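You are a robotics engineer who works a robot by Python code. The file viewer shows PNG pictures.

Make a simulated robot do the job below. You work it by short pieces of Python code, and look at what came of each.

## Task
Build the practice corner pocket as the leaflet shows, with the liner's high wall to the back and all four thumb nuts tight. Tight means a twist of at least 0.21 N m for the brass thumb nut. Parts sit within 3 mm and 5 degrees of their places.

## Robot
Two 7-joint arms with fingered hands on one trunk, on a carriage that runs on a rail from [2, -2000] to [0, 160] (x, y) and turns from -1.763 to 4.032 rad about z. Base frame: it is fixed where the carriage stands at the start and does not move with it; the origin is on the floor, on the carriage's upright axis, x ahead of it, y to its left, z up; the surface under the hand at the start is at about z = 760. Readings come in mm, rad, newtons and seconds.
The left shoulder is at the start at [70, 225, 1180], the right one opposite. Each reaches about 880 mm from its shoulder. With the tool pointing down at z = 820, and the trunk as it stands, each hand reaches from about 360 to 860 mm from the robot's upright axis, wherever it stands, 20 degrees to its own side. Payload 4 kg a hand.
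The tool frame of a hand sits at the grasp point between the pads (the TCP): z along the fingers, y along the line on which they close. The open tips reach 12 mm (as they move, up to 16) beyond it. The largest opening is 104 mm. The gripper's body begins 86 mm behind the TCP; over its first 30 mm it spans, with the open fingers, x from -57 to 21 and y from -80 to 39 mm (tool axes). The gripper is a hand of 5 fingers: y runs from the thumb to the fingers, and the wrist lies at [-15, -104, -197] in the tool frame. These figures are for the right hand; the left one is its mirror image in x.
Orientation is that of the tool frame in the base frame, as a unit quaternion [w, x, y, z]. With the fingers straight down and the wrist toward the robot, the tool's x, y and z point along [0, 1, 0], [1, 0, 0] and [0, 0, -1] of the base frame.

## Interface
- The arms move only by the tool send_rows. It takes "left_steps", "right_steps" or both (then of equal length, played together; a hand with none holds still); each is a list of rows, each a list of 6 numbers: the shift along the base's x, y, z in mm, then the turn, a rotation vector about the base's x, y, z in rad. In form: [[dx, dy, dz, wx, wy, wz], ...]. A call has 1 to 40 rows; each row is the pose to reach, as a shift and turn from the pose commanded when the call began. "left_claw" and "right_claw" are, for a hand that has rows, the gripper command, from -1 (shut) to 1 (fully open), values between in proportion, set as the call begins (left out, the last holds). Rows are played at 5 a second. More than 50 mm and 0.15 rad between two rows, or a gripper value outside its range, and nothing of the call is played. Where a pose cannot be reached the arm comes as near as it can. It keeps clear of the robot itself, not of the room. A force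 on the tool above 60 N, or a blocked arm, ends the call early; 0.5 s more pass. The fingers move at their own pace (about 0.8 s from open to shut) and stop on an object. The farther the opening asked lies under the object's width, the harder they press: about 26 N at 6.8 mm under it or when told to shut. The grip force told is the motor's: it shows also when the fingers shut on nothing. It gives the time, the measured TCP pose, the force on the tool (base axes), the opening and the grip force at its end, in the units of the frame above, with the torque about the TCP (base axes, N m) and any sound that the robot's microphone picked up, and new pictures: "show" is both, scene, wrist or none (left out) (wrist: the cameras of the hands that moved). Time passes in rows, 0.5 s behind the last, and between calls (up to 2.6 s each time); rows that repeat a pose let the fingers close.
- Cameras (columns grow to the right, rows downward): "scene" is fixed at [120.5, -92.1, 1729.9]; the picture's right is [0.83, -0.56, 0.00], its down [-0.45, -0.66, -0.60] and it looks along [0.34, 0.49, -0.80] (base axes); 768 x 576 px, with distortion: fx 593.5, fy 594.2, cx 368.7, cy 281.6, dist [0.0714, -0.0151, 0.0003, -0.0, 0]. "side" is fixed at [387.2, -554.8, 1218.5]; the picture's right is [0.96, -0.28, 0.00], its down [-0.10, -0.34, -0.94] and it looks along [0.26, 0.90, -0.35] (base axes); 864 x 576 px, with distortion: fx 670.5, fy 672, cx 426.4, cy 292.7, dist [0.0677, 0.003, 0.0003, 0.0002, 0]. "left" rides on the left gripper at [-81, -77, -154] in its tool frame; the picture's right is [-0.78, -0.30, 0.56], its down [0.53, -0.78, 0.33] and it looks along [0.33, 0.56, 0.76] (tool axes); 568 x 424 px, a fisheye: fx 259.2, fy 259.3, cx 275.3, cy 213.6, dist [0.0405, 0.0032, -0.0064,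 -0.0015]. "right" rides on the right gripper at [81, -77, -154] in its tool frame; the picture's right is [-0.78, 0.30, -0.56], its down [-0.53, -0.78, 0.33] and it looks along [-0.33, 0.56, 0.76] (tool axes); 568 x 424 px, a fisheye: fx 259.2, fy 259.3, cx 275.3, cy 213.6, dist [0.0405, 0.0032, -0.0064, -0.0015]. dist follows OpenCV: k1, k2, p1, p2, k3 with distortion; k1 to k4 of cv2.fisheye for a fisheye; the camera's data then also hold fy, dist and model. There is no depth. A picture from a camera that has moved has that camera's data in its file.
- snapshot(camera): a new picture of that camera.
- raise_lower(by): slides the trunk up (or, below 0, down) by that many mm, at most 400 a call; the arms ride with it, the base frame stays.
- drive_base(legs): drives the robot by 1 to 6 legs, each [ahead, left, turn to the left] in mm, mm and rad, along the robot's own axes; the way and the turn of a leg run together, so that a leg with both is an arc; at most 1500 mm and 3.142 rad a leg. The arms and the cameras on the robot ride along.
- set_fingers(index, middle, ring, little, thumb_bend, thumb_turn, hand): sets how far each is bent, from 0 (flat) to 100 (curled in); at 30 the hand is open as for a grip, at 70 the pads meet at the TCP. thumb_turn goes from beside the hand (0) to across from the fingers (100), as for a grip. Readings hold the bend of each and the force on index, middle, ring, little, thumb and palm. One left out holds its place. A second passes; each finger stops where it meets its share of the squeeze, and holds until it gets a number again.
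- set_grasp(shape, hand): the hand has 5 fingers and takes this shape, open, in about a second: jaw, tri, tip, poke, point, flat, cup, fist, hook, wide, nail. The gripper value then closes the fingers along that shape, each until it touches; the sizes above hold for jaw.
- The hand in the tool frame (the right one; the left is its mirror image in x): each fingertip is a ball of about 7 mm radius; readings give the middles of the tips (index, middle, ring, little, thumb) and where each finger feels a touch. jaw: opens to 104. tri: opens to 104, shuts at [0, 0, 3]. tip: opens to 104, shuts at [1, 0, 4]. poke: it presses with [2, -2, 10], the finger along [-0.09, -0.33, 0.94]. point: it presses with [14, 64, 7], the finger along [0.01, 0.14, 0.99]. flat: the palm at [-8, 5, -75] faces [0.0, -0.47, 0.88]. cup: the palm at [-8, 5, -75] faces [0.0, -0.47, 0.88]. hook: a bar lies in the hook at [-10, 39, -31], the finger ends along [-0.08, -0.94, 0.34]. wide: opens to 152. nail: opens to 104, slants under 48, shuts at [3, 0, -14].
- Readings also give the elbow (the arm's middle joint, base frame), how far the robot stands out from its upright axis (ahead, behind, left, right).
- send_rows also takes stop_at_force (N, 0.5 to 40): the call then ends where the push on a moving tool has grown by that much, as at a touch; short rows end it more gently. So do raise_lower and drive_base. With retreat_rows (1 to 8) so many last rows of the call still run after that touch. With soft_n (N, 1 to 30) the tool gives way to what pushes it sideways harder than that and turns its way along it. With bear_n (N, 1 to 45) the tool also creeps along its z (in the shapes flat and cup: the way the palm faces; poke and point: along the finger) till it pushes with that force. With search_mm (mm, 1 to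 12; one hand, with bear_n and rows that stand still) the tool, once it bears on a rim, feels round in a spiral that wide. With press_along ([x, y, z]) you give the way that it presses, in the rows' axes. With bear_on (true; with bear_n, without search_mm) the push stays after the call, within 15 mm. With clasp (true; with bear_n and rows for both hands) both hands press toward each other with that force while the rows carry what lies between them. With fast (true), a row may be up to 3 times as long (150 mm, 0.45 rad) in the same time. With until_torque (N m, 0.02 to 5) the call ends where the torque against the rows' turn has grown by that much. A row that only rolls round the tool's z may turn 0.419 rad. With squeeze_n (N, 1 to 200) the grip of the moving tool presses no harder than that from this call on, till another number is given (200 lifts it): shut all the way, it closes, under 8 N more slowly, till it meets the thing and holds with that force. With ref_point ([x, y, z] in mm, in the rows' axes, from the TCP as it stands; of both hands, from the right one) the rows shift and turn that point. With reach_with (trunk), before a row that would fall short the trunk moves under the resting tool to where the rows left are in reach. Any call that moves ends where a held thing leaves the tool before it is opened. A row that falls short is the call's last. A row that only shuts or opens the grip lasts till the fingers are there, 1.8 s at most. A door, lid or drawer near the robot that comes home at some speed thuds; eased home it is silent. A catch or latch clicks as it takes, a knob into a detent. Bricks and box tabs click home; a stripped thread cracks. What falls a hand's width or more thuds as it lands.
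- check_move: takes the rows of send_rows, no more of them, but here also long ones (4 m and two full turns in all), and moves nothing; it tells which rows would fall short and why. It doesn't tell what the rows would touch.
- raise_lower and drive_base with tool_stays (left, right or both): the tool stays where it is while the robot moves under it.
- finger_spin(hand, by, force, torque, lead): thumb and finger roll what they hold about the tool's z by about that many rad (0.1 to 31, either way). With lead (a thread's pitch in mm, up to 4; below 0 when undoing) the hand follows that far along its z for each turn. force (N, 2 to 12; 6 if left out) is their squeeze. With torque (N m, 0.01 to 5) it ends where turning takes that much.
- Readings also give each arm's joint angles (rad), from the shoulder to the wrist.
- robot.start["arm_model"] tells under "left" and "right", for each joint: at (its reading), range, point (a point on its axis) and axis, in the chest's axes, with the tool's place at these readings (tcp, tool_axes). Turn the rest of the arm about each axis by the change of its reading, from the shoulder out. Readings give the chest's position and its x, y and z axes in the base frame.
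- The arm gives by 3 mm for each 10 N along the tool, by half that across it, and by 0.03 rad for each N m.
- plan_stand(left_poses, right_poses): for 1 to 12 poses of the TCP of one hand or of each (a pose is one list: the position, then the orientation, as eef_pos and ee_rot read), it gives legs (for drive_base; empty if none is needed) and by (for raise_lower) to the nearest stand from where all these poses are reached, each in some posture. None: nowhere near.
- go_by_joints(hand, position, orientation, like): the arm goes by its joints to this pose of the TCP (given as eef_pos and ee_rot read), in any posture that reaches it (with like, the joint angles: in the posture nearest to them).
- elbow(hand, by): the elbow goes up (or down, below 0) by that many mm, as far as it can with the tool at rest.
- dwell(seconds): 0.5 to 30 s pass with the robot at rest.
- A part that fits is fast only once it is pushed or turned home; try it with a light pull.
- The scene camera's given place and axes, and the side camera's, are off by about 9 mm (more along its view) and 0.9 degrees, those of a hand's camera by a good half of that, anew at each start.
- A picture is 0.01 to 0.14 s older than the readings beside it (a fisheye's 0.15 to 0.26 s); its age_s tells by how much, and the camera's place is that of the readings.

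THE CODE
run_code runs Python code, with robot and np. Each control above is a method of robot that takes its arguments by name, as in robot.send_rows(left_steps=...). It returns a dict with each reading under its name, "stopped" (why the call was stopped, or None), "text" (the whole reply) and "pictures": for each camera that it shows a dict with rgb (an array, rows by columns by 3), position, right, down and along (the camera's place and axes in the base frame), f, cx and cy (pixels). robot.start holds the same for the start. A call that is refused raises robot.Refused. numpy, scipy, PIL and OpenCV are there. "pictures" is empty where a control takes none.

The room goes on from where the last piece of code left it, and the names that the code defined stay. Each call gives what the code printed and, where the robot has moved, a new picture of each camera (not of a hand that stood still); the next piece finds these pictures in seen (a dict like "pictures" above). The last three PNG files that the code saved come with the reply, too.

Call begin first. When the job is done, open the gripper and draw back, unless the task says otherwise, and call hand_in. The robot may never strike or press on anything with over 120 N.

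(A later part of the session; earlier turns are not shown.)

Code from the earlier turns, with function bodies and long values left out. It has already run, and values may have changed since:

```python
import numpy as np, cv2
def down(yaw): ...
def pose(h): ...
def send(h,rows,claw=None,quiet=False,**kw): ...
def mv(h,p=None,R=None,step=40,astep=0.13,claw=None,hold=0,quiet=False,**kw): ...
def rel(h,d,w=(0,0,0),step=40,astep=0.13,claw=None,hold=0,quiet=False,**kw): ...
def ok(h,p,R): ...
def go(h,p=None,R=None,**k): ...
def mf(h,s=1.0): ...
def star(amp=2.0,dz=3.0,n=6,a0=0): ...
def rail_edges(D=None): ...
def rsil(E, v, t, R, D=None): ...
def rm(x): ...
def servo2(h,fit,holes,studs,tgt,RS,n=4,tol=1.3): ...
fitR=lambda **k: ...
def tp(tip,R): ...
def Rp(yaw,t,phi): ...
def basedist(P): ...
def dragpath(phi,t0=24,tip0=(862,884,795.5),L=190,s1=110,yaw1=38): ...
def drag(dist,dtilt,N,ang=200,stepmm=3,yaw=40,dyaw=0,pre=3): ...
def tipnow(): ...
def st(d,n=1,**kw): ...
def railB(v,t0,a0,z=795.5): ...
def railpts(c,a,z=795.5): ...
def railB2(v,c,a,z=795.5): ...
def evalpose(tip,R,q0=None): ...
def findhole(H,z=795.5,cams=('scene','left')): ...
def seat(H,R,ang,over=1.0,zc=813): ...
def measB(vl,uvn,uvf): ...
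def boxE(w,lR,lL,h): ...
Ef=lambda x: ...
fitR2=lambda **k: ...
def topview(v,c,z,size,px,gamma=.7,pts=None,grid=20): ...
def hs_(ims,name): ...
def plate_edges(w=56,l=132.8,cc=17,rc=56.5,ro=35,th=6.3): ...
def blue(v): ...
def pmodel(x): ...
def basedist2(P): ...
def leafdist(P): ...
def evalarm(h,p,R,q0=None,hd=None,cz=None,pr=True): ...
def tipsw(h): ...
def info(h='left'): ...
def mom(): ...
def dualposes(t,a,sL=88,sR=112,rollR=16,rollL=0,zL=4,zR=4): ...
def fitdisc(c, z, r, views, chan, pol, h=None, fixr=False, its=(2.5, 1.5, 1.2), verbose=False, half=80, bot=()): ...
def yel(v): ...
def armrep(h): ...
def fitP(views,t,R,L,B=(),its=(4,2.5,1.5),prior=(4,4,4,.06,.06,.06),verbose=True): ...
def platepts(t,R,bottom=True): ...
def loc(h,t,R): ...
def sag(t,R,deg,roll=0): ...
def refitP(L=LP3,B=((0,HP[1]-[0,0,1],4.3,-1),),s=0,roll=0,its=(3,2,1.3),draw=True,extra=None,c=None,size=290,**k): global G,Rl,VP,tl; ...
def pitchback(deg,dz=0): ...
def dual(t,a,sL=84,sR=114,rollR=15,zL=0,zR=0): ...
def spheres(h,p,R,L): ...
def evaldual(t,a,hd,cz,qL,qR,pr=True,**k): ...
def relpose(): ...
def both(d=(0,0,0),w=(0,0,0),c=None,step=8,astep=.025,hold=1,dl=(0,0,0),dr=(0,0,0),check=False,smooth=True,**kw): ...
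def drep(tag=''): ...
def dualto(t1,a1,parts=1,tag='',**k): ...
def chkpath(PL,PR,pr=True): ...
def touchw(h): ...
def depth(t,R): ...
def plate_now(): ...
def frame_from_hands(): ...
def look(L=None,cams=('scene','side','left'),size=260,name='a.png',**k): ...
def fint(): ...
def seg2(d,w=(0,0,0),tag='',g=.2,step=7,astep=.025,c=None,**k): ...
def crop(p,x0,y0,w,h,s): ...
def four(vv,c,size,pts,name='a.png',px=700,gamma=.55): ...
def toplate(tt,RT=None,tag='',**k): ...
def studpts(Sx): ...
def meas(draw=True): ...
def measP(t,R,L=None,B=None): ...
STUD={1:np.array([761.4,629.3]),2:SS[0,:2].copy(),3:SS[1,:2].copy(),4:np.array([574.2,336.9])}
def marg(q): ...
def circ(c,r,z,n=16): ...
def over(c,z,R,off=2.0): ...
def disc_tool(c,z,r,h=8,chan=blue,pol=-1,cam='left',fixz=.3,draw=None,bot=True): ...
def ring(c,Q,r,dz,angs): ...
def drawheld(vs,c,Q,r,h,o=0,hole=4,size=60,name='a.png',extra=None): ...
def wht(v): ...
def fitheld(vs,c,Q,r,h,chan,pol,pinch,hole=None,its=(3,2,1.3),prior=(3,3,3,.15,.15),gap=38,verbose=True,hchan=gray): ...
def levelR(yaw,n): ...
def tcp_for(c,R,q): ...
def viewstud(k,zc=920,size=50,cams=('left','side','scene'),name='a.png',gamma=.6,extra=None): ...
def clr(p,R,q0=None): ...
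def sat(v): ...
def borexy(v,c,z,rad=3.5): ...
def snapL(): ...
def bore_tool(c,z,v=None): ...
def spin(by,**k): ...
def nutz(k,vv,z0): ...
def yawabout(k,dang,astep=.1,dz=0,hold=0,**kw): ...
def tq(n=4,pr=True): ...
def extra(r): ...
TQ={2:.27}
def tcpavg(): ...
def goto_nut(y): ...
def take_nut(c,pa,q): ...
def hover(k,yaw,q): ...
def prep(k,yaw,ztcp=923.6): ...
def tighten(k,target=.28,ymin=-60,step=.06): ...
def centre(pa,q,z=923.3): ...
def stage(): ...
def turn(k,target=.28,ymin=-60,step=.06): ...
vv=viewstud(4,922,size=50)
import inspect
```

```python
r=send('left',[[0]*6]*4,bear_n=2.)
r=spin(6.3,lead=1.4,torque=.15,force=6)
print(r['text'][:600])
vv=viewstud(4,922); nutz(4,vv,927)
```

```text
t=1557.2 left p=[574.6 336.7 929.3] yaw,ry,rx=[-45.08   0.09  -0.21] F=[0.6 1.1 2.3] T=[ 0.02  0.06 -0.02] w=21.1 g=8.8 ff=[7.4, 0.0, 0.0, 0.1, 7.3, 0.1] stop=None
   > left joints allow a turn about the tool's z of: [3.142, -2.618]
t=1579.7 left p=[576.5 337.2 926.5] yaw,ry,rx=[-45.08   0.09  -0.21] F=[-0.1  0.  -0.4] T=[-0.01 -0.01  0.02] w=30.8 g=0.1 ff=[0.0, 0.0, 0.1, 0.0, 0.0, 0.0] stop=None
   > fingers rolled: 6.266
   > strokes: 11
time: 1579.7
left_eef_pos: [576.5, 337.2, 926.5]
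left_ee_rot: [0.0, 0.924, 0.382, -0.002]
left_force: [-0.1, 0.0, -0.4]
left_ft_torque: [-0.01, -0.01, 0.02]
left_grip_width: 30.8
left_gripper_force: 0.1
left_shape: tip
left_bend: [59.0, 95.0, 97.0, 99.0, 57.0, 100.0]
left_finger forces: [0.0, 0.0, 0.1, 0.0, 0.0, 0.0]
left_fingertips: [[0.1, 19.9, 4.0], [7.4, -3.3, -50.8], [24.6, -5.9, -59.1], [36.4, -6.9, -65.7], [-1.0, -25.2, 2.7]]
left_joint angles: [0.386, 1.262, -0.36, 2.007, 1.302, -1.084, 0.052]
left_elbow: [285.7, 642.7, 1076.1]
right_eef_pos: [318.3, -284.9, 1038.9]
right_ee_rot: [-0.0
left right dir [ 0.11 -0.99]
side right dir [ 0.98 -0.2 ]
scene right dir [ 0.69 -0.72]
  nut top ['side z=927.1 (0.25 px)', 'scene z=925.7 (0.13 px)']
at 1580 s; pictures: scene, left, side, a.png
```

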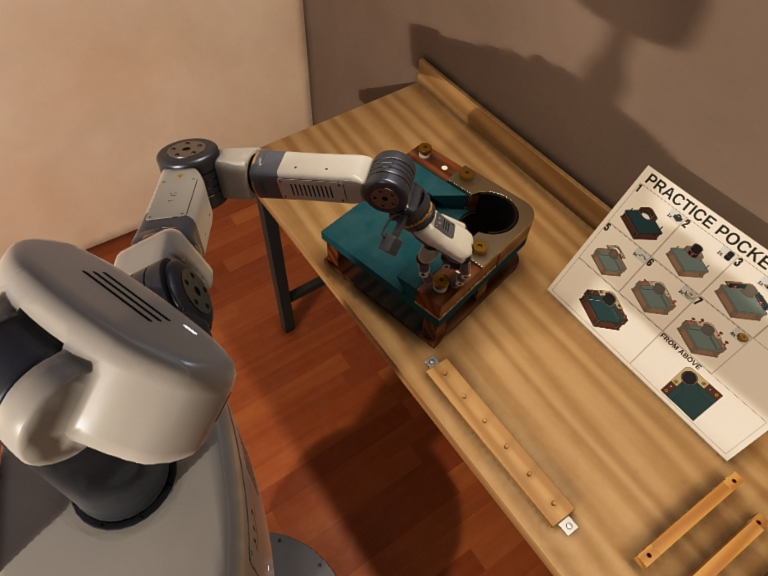

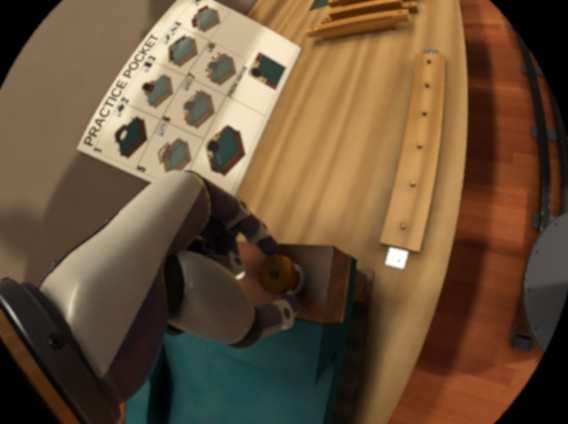

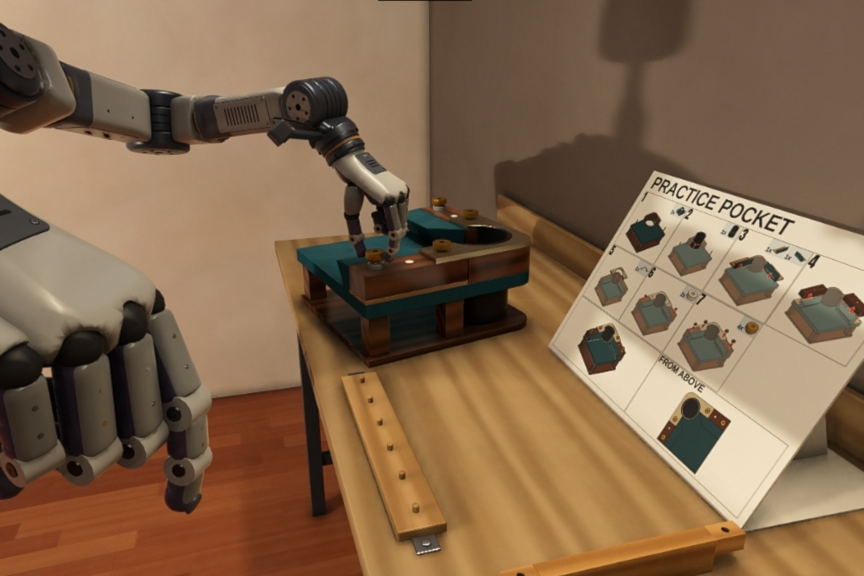

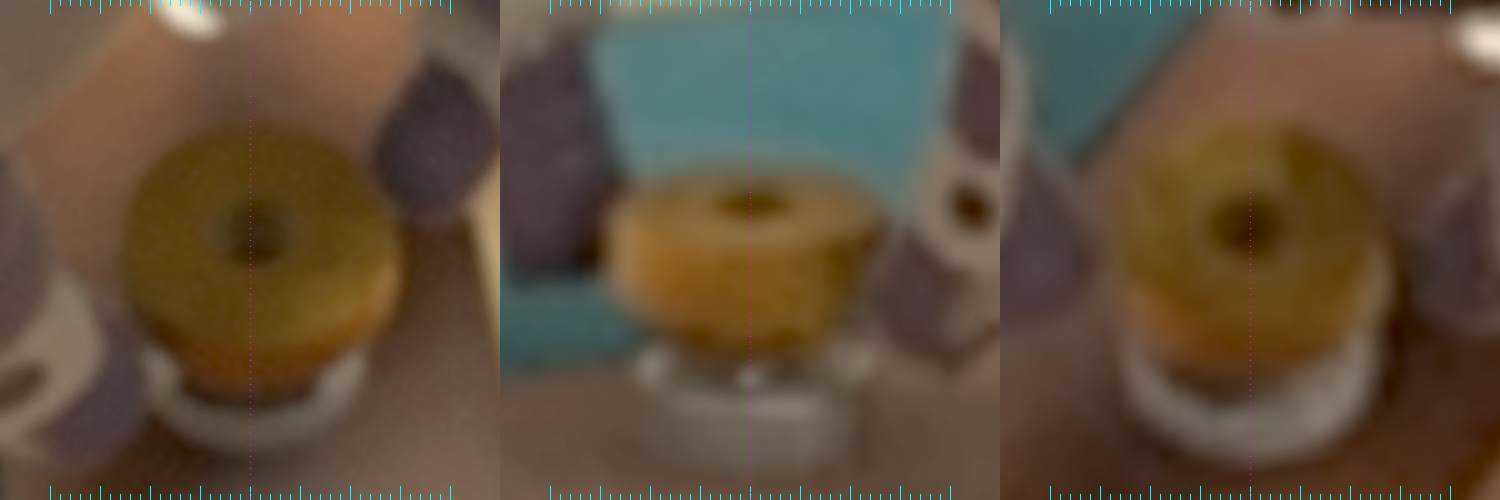

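```python
rel('left',(0,0,1.0),hold=1)
r=spin(15,lead=1.4,torque=.15,force=6)
print(extra(r))
vv=viewstud(4,922); nutz(4,vv,924)
```

```text
t=1580.2 left p=[576.5 337.1 926.6] yaw,ry,rx=[-45.08   0.09  -0.21] F=[-1.1 -0.8  0.5] T=[-0.01 -0.02  0.  ] w=30.8 g=0.0 ff=[0.0, 0.1, 0.1, 0.0, 0.1, 0.0] stop=None
   > left joints allow a turn about the tool's z of: [3.142, -2.618]
t=1661.4 left p=[574.3 337.4 922.3] yaw,ry,rx=[-4.78 -0.25 -0.07] F=[-0.9  0.  -0.5] T=[0.02 0.03 0.01] w=43.2 g=0.0 ff=[0.1, 0.0, 0.0, 0.0, 0.0, 0.0] stop=the twist at the wrist rose to the torque asked for
   > fingers rolled: 14.713
   > strokes: 23
   > stopped: the twist at the wrist rose to the torque asked for
['fingers rolled: 14.713', 'strokes: 23', 'stopped: the twist at the wrist rose to the torque asked for']
left right dir [ 0.73 -0.69]
side right dir [ 0.98 -0.2 ]
scene right dir [ 0.69 -0.72]
  nut top ['side z=924.0 (0.40 px)', 'scene z=921.8 (3.63 px)']
at 1661 s; pictures: scene, left, side, a.png
```

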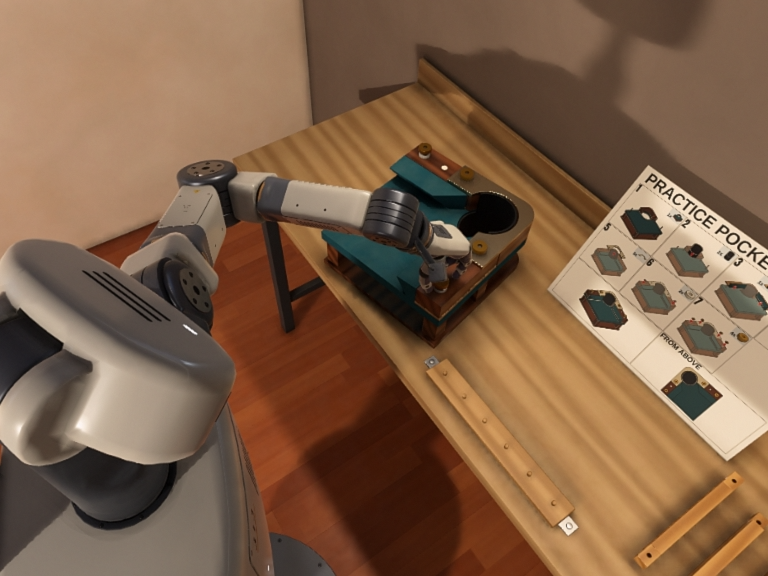

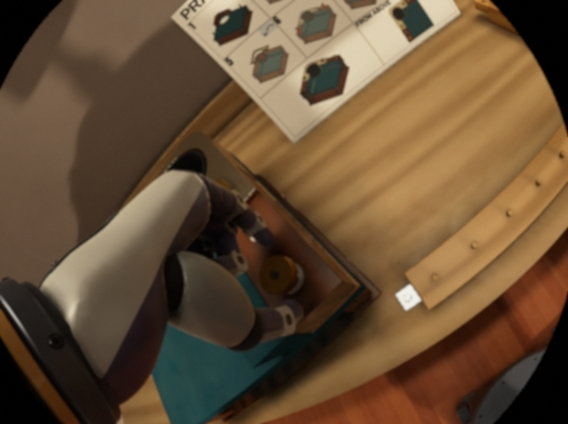

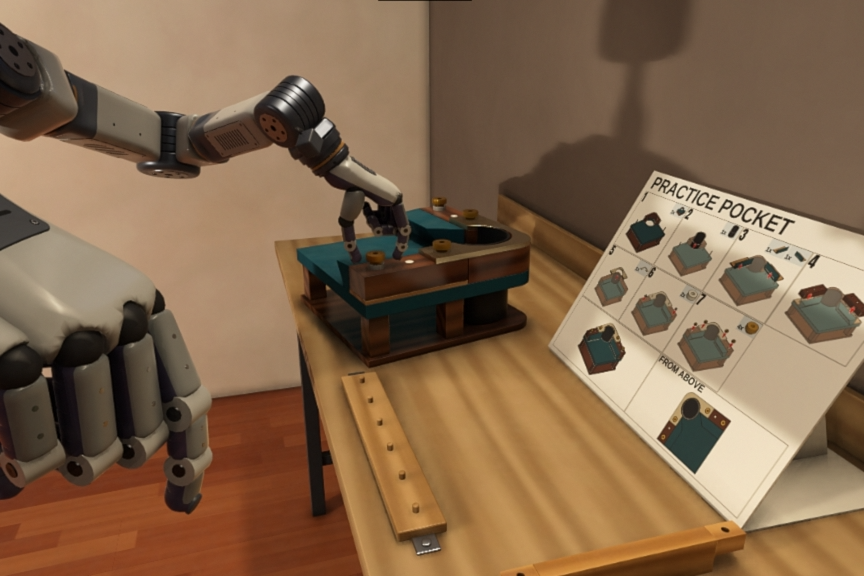

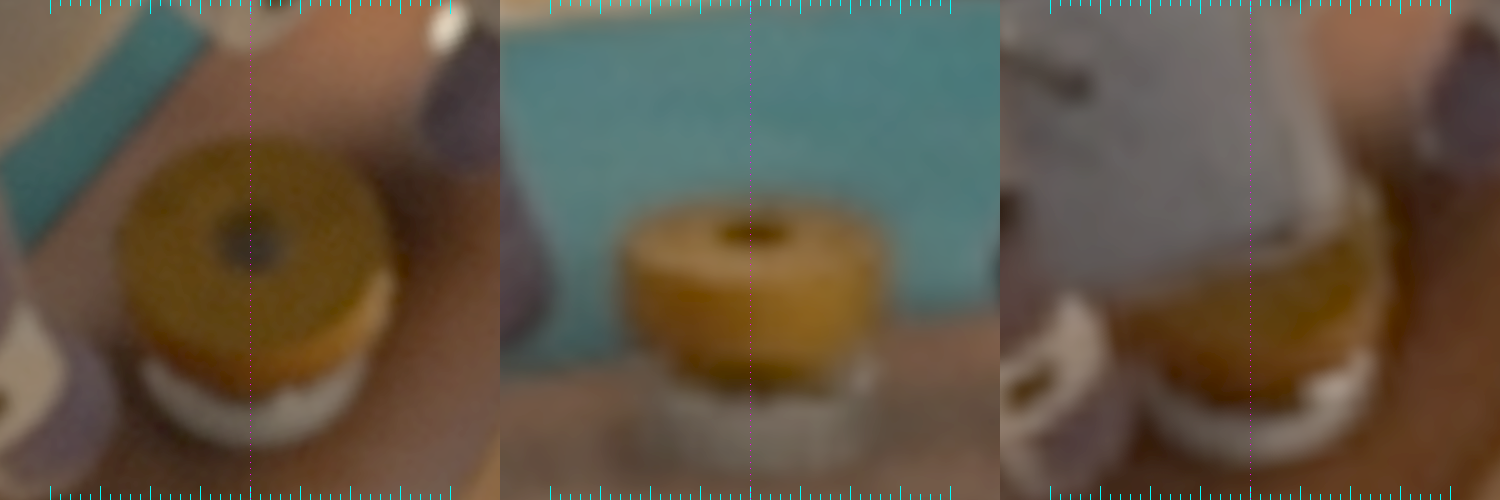

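```python
pa,q=prep(4,5)
centre(pa,q,923.4)
pa,v=tcpavg(); print(pa); P_,q,v=bore_tool(STUD[4],923.6,v)
```

```text
q [0.469, 1.075, -0.442, 2.185, 0.653, -1.588, 1.077] elbow [310.1, 604.6, 1030.2] arm-base 215 chest [   0.5  159.6 1171. ]
  bore [574.1 338.7 923.6] in tool [ 0.7 -1.8  0.4] tcp [576.  338.2 924. ]
  avg tcp [576.3 337.5 924.3]
move [ 0.04  0.87 -0.92]
t=1664.1 left p=[575.7 339.1 921.9] yaw,ry,rx=[ 5.03 -0.23 -0.25] F=[ 0.4 -0.2 -0.5] T=[ 0.04 -0.01  0.  ] w=41.4 g=0.0 ff=[0.0, 0.0, 0.0, 0.1, 0.0, 0.0] stop=None
   > left joints allow a turn about the tool's z of: [4.014, -1.745]
[576.06 339.36 922.23]
  bore [574.7 338.1 923.6] in tool [-1.3 -1.8 -1. ] tcp [576.4 339.6 922.6]
at 1664 s; pictures: scene, left, side
```

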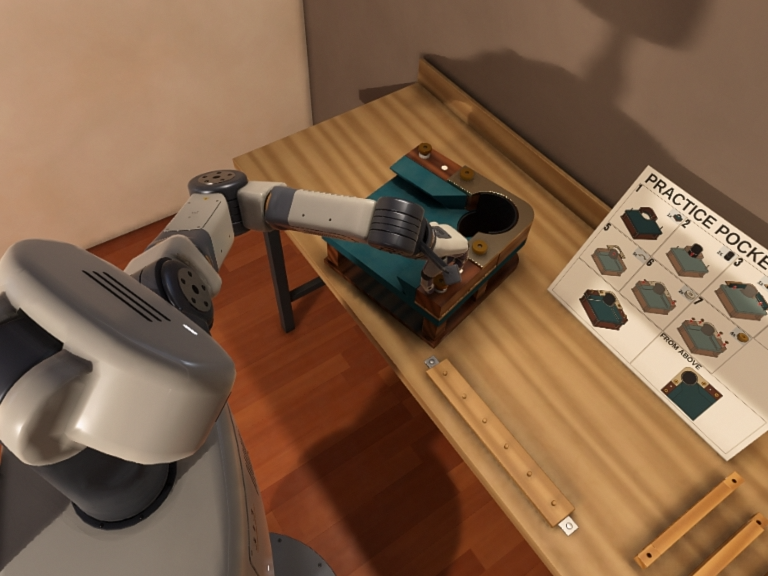

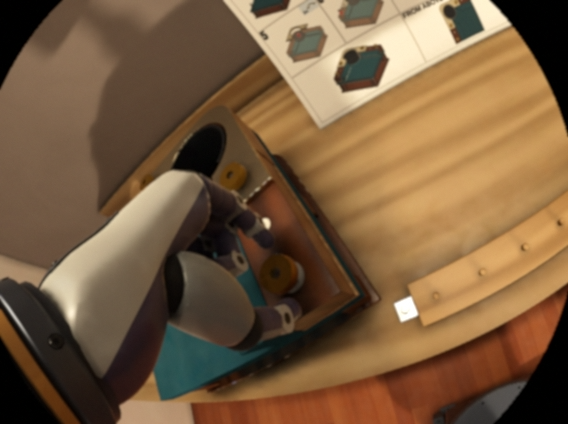

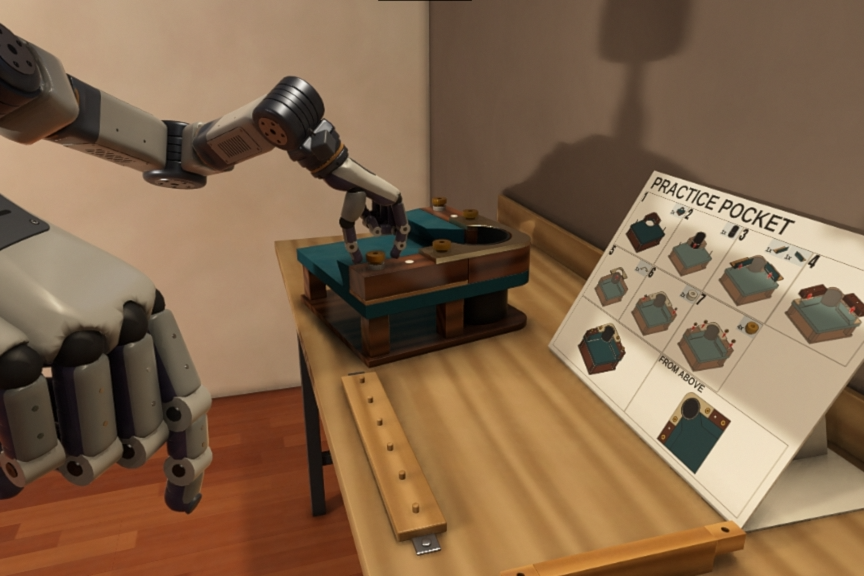

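```python
R=pose('left')[1]
d=R@np.array([-0.7,0,0]); d[2]=0.8
rel('left',d,step=2,hold=2)
pa,v=tcpavg(); print(pa); P_,q,v=bore_tool(STUD[4],923.6,v)
```

```text
t=1664.8 left p=[575.5 337.4 924.5] yaw,ry,rx=[ 5.03 -0.23 -0.25] F=[-0.1  0.2  0.4] T=[0.02 0.01 0.  ] w=41.4 g=0.0 ff=[0.0, 0.1, 0.0, 0.0, 0.0, 0.0] stop=None
   > left joints allow a turn about the tool's z of: [4.014, -1.745]
[575.95 337.35 923.94]
  bore [574.3 336.9 923.6] in tool [-0.2 -2.1 -0.2] tcp [576.4 337.3 923.4]
at 1665 s; pictures: scene, side
```

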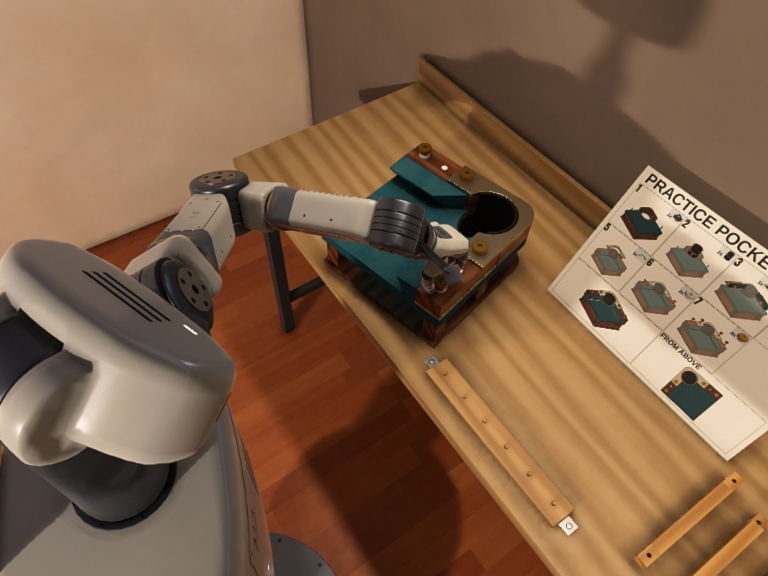

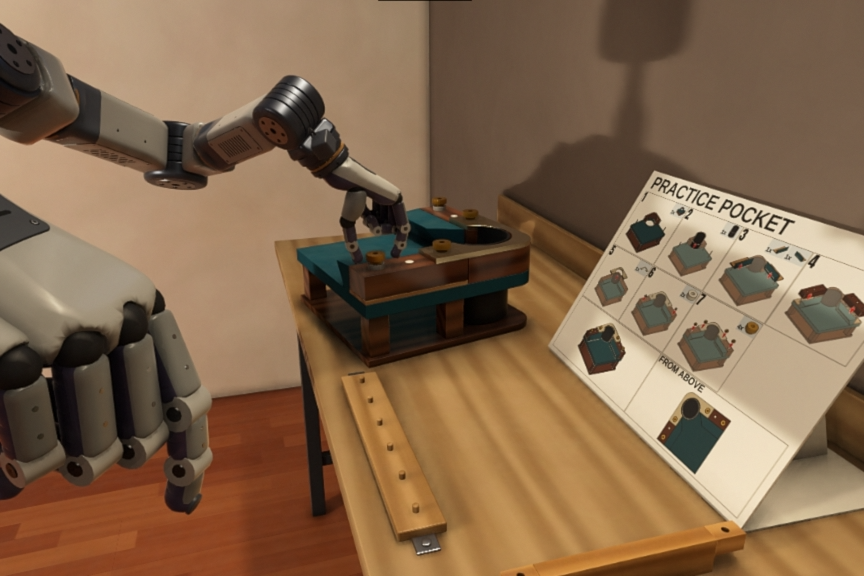

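```python
tq(3)
print(stage())
```

```text
Tz 0.000 [0.0, 0.0, 0.0] F [-0.2  0.   0. ] yaw 5.0 g 0.0 w 41.4 touch None None []
   Tz -0.020 [-0.02] F [-0.2  0.3  0.1] yaw 5.0 g 2.9 w 24.3 touch [0.9, 10.7, 3.9] [-1.1, -15.6, 4.0] []
    sq 6 F tool [ 0.3 -0.1 -0.1] [575.4 337.5 924.2]
   Tz -0.050 [-0.05] F [ 0.  -0.2 -0.4] yaw 5.0 g 6.2 w 22.6 touch [0.8, 11.3, 4.4] [-0.9, -16.2, 3.3] []
    sq 14 F tool [-0.2  0.   0.4] [575.5 337.4 924.3]
   Tz -0.030 [-0.03] F [ 0.1 -0.6  0.7] yaw 5.0 g 11.6 w 18.3 touch [0.0, 10.5, 3.9] [0.2, -16.2, 3.6] []
    sq 200 F tool [-0.6  0.  -0.7] [575.6 337.4 924.6]
True
at 1672 s; pictures: scene, left, side
```

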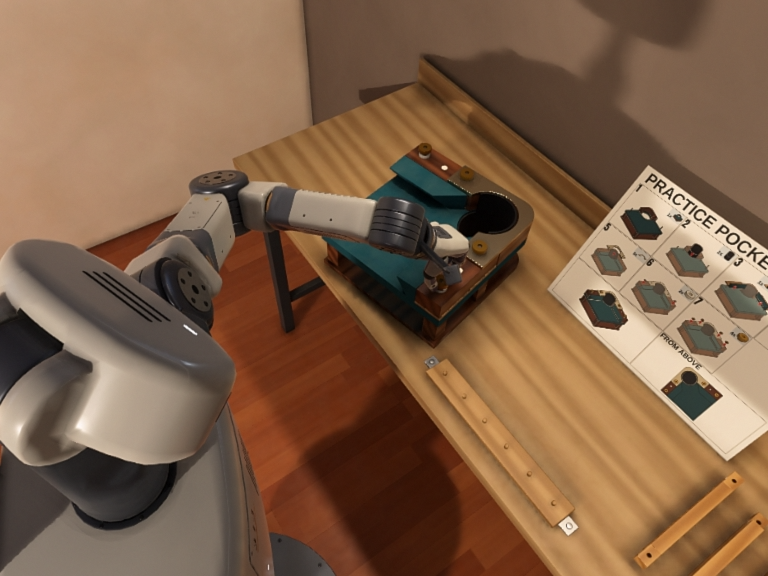

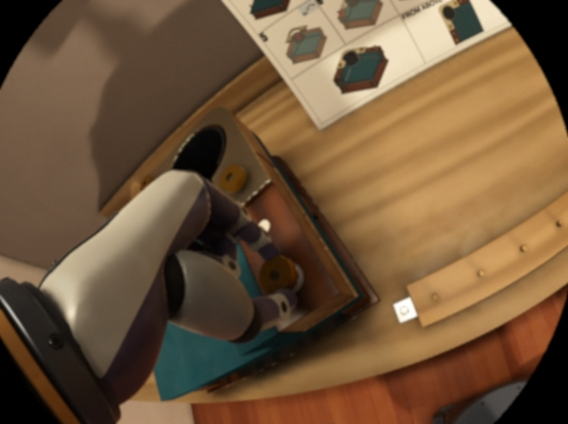

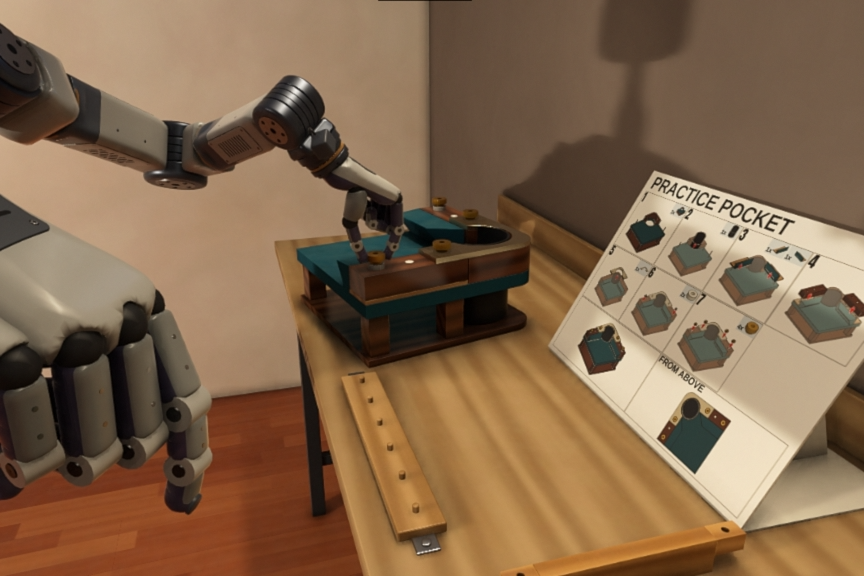

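```python
T=turn(4,target=.28,ymin=-60); print(T)
```

```text
Tz -0.020 [-0.02, -0.02] F [-0.1  0.   0.1] yaw 1.6 g 11.9 w 18.1 touch [-0.1, 11.0, 3.7] [-1.3, -14.9, 3.0] []
   Tz 0.035 [0.02, 0.05] F [-0.1  0.3 -0.3] yaw -1.6 g 20.5 w 17.6 touch [0.3, 10.9, 4.3] [-0.9, -15.3, 3.1] []
   Tz 0.065 [0.05, 0.08] F [-0.3  0.2  0.2] yaw -5.2 g 26.0 w 17.6 touch [-0.2, 9.9, 4.2] [-1.8, -15.4, 1.9] []
   Tz 0.150 [0.12, 0.18] F [-0.2  0.1  0. ] yaw -8.6 g 26.2 w 17.6 touch [0.6, 11.8, 4.4] [-1.7, -14.8, 2.9] []
   Tz 0.200 [0.19, 0.21] F [-0.2 -0.2  0. ] yaw -11.6 g 26.1 w 17.6 touch [-0.5, 11.0, 4.4] [-1.2, -15.0, 3.0] []
   Tz 0.188 [0.17, 0.2, 0.18, 0.2, 0.19] F [-0.8 -1.   0.1] yaw -15.4 g 26.0 w 17.1 touch [-0.7, 10.4, 5.3] [0.2, -15.4, 2.9] []
   Tz 0.210 [0.24, 0.18] F [-0.6 -0.5  0. ] yaw -18.4 g 26.0 w 17.1 touch [-0.2, 11.0, 3.6] [0.4, -15.4, 3.3] []
   Tz 0.208 [0.27, 0.25, 0.2, 0.17, 0.15] F [-0.1  0.5 -0. ] yaw -22.3 g 25.9 w 17.1 touch [-0.9, 10.8, 4.3] [0.1, -15.1, 3.0] []
   Tz 0.184 [0.19, 0.21, 0.18, 0.15, 0.19] F [1.7 1.4 0.5] yaw -25.6 g 25.7 w 17.1 touch [-1.3, 11.7, 4.1] [0.4, -15.0, 2.4] []
   Tz 0.220 [0.22, 0.22] F [2.  2.  0.1] yaw -28.7 g 25.8 w 17.2 touch [-0.5, 11.4, 4.0] [-1.5, -15.2, 2.5] []
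   Tz 0.218 [0.2, 0.22, 0.24, 0.21, 0.22] F [1.6 2.4 0.4] yaw -32.3 g 25.9 w 17.6 touch [-0.6, 10.5, 4.1] [-0.8, -15.0, 3.3] []
   Tz 0.260 [0.28, 0.26, 0.25, 0.24, 0.27] F [0.  0.4 0.1] yaw -36.0 g 25.9 w 17.6 touch [-0.8, 11.3, 4.3] [-1.1, -14.2, 2.8] []
   Tz 0.278 [0.29, 0.26, 0.27, 0.29, 0.28] F [-0.3 -0.2 -0.1] yaw -39.3 g 26.2 w 17.6 touch [-0.9, 10.6, 4.1] [0.0, -14.7, 3.5] []
   Tz 0.258 [0.25, 0.21, 0.3, 0.26, 0.27] F [-0.1  0.6  0. ] yaw -42.7 g 25.9 w 17.6 touch [-1.5, 10.9, 3.8] [-0.1, -15.3, 2.1] []
   Tz 0.262 [0.26, 0.28, 0.27, 0.25, 0.25] F [-0.1  0.4  0. ] yaw -46.1 g 26.3 w 17.6 touch [-1.7, 10.6, 4.3] [0.3, -15.1, 2.9] []
   Tz 0.312 [0.29, 0.33, 0.3, 0.3, 0.34] F [-0.7 -0.2 -0. ] yaw -49.4 g 25.5 w 17.6 touch [-0.5, 10.8, 3.6] [-0.4, -15.2, 3.3] []
0.312
at 1712 s; pictures: scene, left, side
```

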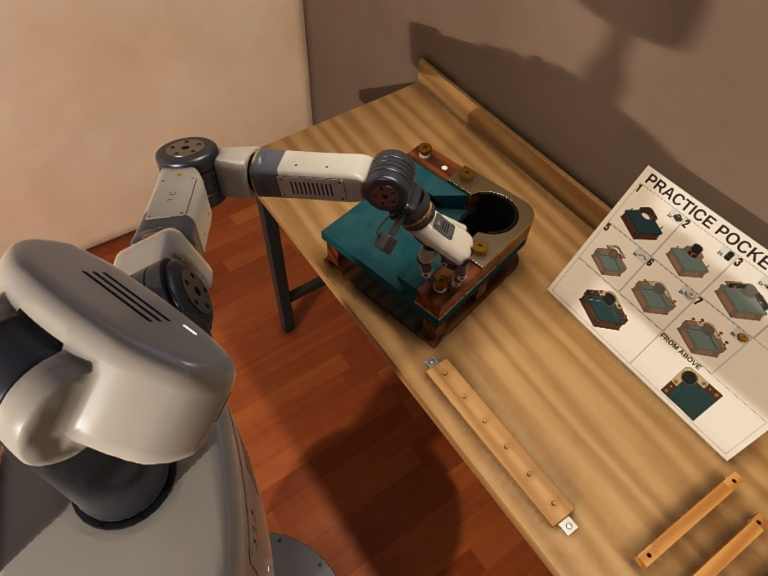

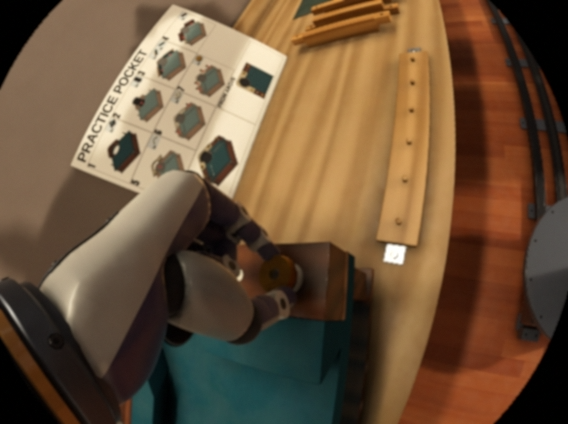

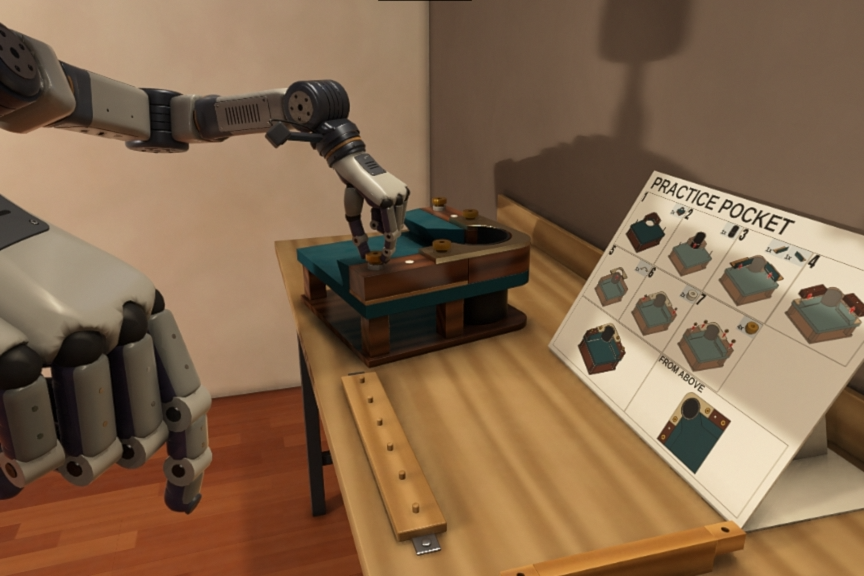

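```python
tq(10)
r=send('left',[[0]*6]*4,claw=-.15,squeeze_n=200)
tq(8)
r=rel('left',(0,0,55),step=12,hold=1)
vv=viewstud(4,922); nutz(4,vv,924)
```

```text
Tz 0.311 [0.3, 0.31, 0.32, 0.3, 0.31, 0.35, 0.32, 0.28, 0.31, 0.31] F [-0.8 -0.5  0. ] yaw -49.4 g 25.7 w 17.6 touch [-0.4, 10.3, 3.9] [-0.1, -15.6, 3.7] []
t=1718.7 left p=[574.6 336.3 923.5] yaw,ry,rx=[-50.12  -0.19   0.18] F=[-0.4 -1.2 -0.6] T=[0.02 0.   0.03] w=44.3 g=0.1 ff=[0.0, 0.0, 0.0, 0.0, 0.1, 0.0] stop=None
   > left joints allow a turn about the tool's z of: [3.142, -2.618]
   Tz 0.006 [0.01, 0.0, 0.03, -0.01, 0.0, 0.0, -0.01, 0.03] F [ 0.  -0.   0.1] yaw -50.0 g 0.1 w 44.3 touch None None []
t=1724.1 left p=[573.6 335.5 977.9] yaw,ry,rx=[-50.01  -0.33   0.24] F=[0.3 0.4 0.5] T=[ 0.01 -0.02 -0.01] w=44.3 g=0.2 ff=[0.0, 0.0, 0.0, 0.1, 0.1, 0.0] stop=None
   > left joints allow a turn about the tool's z of: [2.967, -2.793]
left right dir [ 0.02 -1.  ]
side right dir [ 0.98 -0.2 ]
scene right dir [ 0.69 -0.72]
  nut top ['side z=923.9 (0.30 px)', 'scene z=925.2 (0.03 px)']
at 1724 s; pictures: scene, left, side, a.png
```

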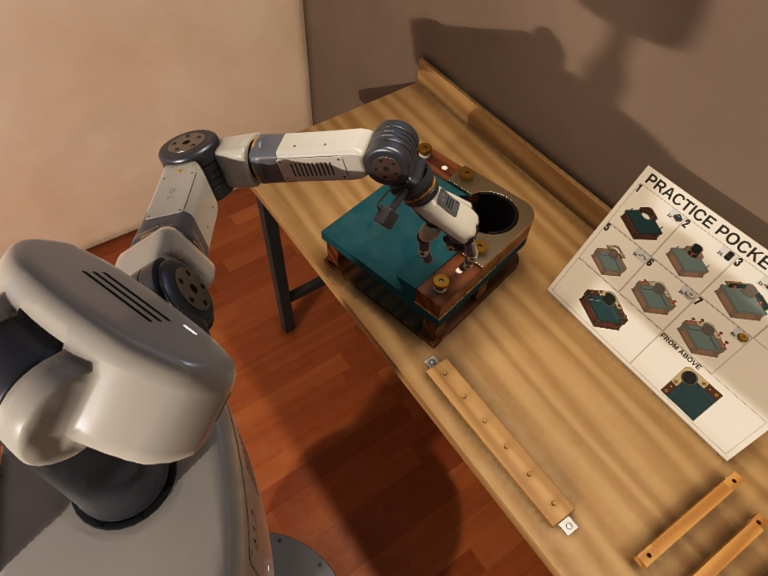

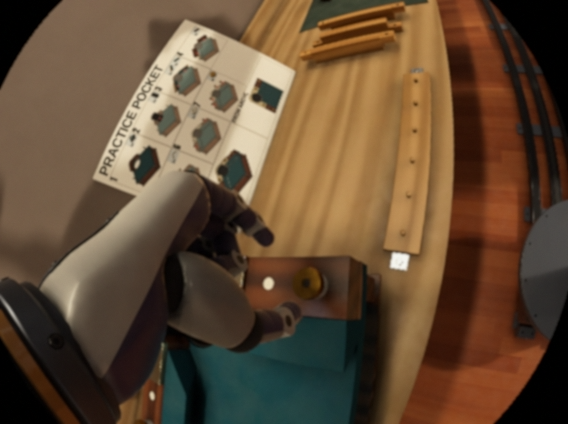

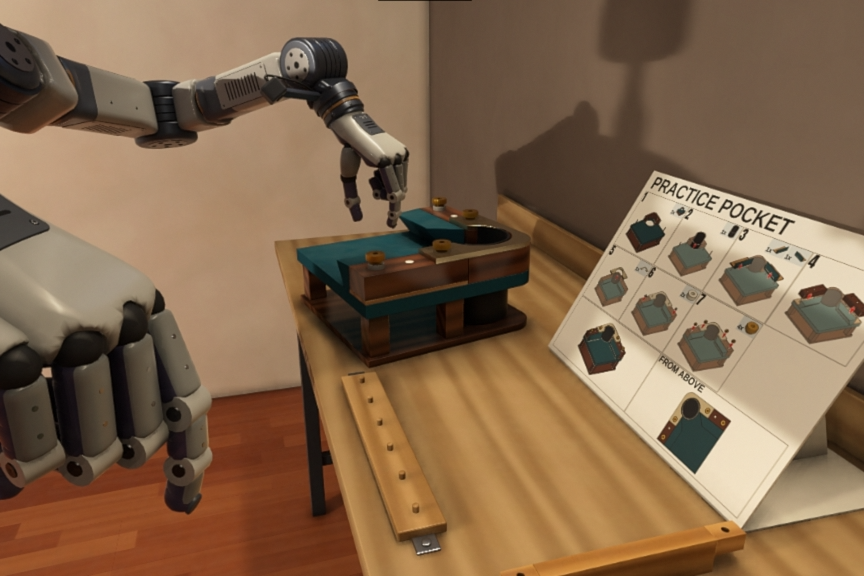

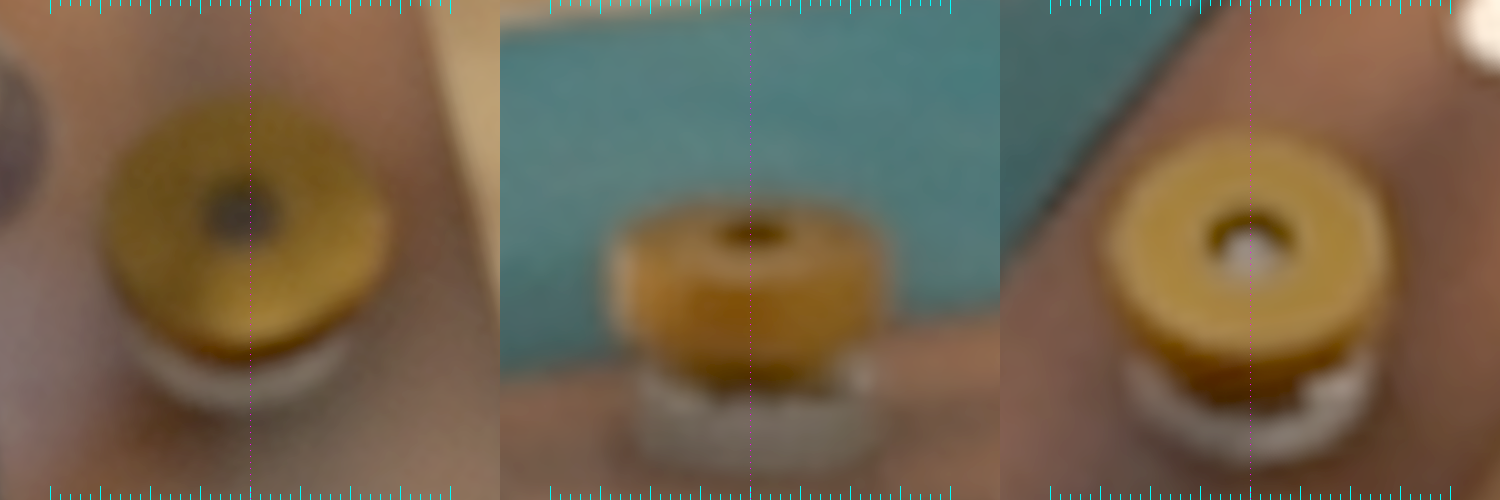

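```python
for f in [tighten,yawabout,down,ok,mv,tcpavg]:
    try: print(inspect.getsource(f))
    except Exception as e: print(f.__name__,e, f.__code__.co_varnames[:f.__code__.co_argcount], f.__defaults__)
print(TQ)
for k in (3,2,1):
    print(k,[(y,ok('left',np.r_[STUD[k],923.5],down(np.radians(y)) if False else down(y))) for y in (-60,-45,-30,-15,0,15,30)])
```

```text
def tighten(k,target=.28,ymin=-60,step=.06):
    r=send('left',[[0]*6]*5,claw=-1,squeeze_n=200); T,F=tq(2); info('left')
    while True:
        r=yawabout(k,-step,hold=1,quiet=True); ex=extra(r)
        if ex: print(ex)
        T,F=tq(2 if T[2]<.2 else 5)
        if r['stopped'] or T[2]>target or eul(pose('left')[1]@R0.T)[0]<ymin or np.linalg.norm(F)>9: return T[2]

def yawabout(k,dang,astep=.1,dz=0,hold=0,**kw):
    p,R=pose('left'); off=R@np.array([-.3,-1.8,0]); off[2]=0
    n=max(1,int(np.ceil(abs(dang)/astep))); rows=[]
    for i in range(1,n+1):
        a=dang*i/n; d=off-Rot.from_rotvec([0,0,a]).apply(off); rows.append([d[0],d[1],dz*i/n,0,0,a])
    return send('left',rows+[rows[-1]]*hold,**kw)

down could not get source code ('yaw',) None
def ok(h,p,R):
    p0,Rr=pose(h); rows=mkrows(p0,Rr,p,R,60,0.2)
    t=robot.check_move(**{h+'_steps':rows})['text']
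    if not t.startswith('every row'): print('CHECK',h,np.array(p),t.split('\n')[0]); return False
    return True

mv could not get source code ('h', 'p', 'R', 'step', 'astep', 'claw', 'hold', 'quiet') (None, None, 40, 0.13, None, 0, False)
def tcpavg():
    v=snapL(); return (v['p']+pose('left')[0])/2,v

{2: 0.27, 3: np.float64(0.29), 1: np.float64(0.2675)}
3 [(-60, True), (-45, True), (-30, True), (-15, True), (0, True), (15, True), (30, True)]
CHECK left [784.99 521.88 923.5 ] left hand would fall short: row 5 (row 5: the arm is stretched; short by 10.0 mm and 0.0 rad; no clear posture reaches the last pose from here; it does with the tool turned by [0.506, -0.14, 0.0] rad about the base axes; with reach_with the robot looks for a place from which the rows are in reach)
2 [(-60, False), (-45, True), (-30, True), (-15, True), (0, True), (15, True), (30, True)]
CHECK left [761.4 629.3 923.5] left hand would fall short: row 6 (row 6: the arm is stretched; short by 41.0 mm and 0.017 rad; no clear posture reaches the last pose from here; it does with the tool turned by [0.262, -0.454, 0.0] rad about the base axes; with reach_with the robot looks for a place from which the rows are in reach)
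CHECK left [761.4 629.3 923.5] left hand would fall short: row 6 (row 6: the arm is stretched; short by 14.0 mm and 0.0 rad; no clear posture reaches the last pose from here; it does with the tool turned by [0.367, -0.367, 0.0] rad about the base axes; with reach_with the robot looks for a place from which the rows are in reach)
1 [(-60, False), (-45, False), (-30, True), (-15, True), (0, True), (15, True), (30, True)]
at 1724 s; pictures: scene, side
```

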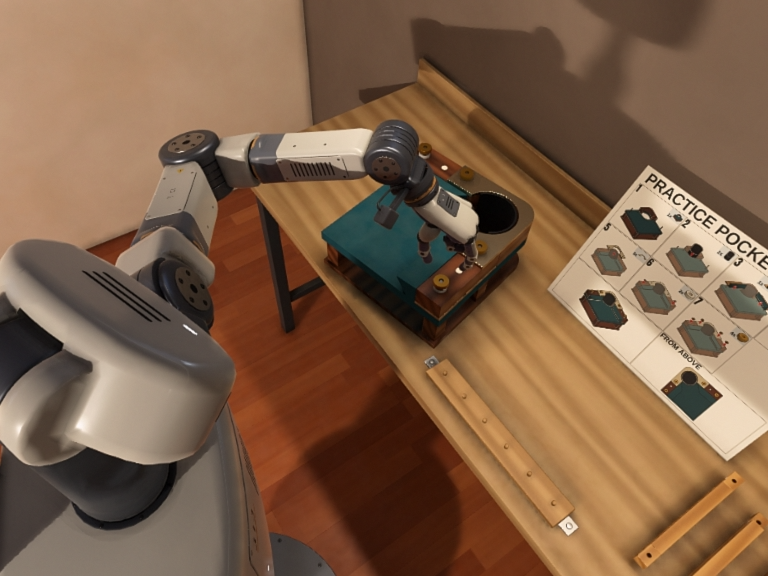

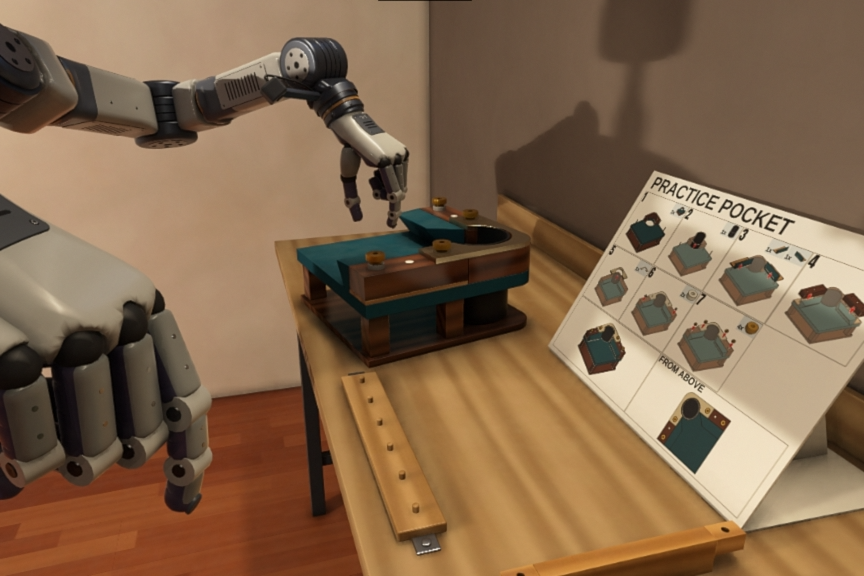

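```python
def over(k,yaw):
    R=down(yaw); off=R@np.array([-.2,-1.9,0]); p=np.r_[STUD[k],978.]-off
    r=go('left',p,R,hold=2,claw=-.12); assert not r['stopped']; armrep('left')
    p[2]=940; r=go('left',p,R,step=10,hold=2,stop_at_force=3); assert not r['stopped']
    pa,v=tcpavg(); P_,q,v=bore_tool(STUD[k],923.6,v); return pa,q
pa,q=over(3,5)
```

```text
t=1726.2 left p=[686.4 361.2 978.4] yaw,ry,rx=[ 5.11  0.17 -0.15] F=[-0.5 -0.1  0.3] T=[ 0.01  0.03 -0.02] w=44.9 g=0.1 ff=[0.0, 0.0, 0.0, 0.0, 0.1, 0.0] stop=None
   > left joints allow a turn about the tool's z of: [2.443, -2.618]
   q [0.813, 0.97, -0.52, 1.78, 0.737, -1.573, 0.798] elbow [367.9, 565.3, 1047.2] arm-base 221 chest [   0.4  159.6 1171. ]
t=1728.3 left p=[682.9 362.  939.7] yaw,ry,rx=[ 4.94  0.17 -0.15] F=[ 0.1 -0.2 -0.1] T=[-0.01  0.   -0.01] w=44.9 g=0.0 ff=[0.1, 0.1, 0.0, 0.0, 0.1, 0.0] stop=None
   > left joints allow a turn about the tool's z of: [3.316, -2.443]
  bore [681.8 360.5 923.6] in tool [ 0.5 -0.2 17. ] tcp [682.1 360.  940.6]
at 1728 s; pictures: scene, left, side
```

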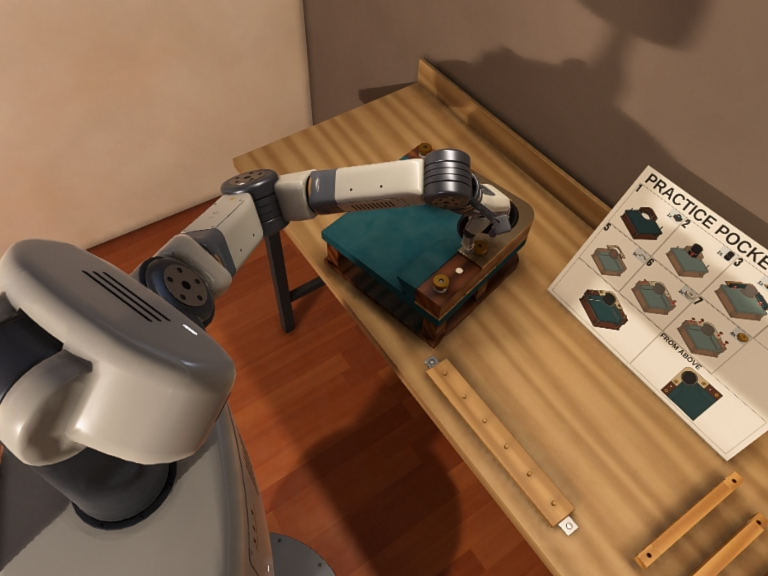

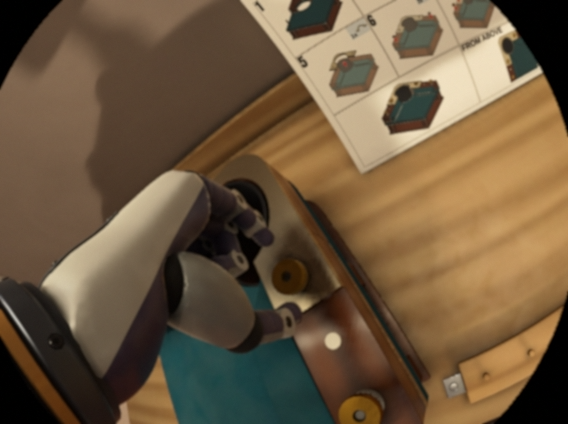

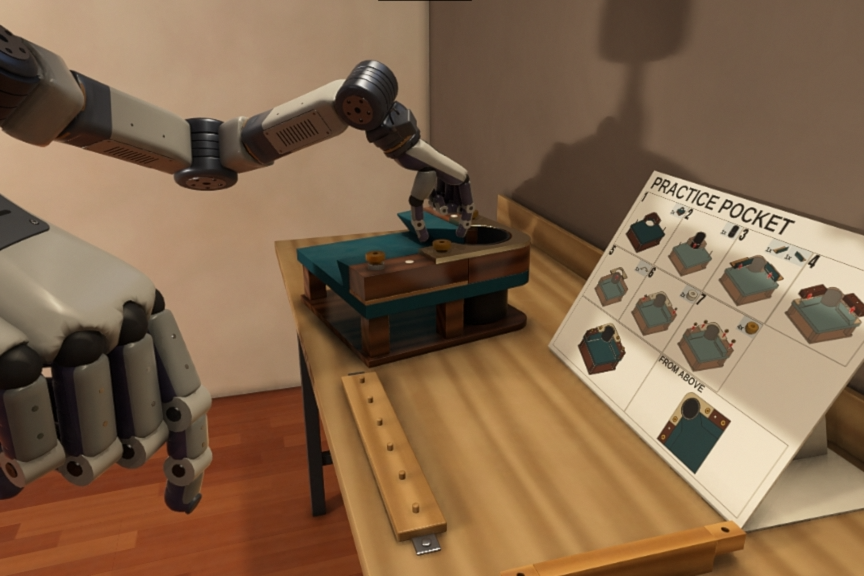

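```python
centre(pa,q,923.8)
pa,v=tcpavg(); print(pa); P_,q,v=bore_tool(STUD[3],923.6,v)
```

```text
move [  1.62   0.85 -16.34]
t=1730.7 left p=[683.4 362.6 924.1] yaw,ry,rx=[ 4.94  0.17 -0.15] F=[ 0.1  0.7 -0.1] T=[ 0.   -0.04 -0.02] w=44.9 g=0.0 ff=[0.0, 0.1, 0.0, 0.1, 0.1, 0.0] stop=None
   > left joints allow a turn about the tool's z of: [3.316, -0.873]
[683.02 363.05 924.41]
  bore [681.5 363.3 923.6] in tool [-0.1 -1.1  1.1] tcp [682.6 363.5 924.7]
at 1731 s; pictures: scene, left, side
```

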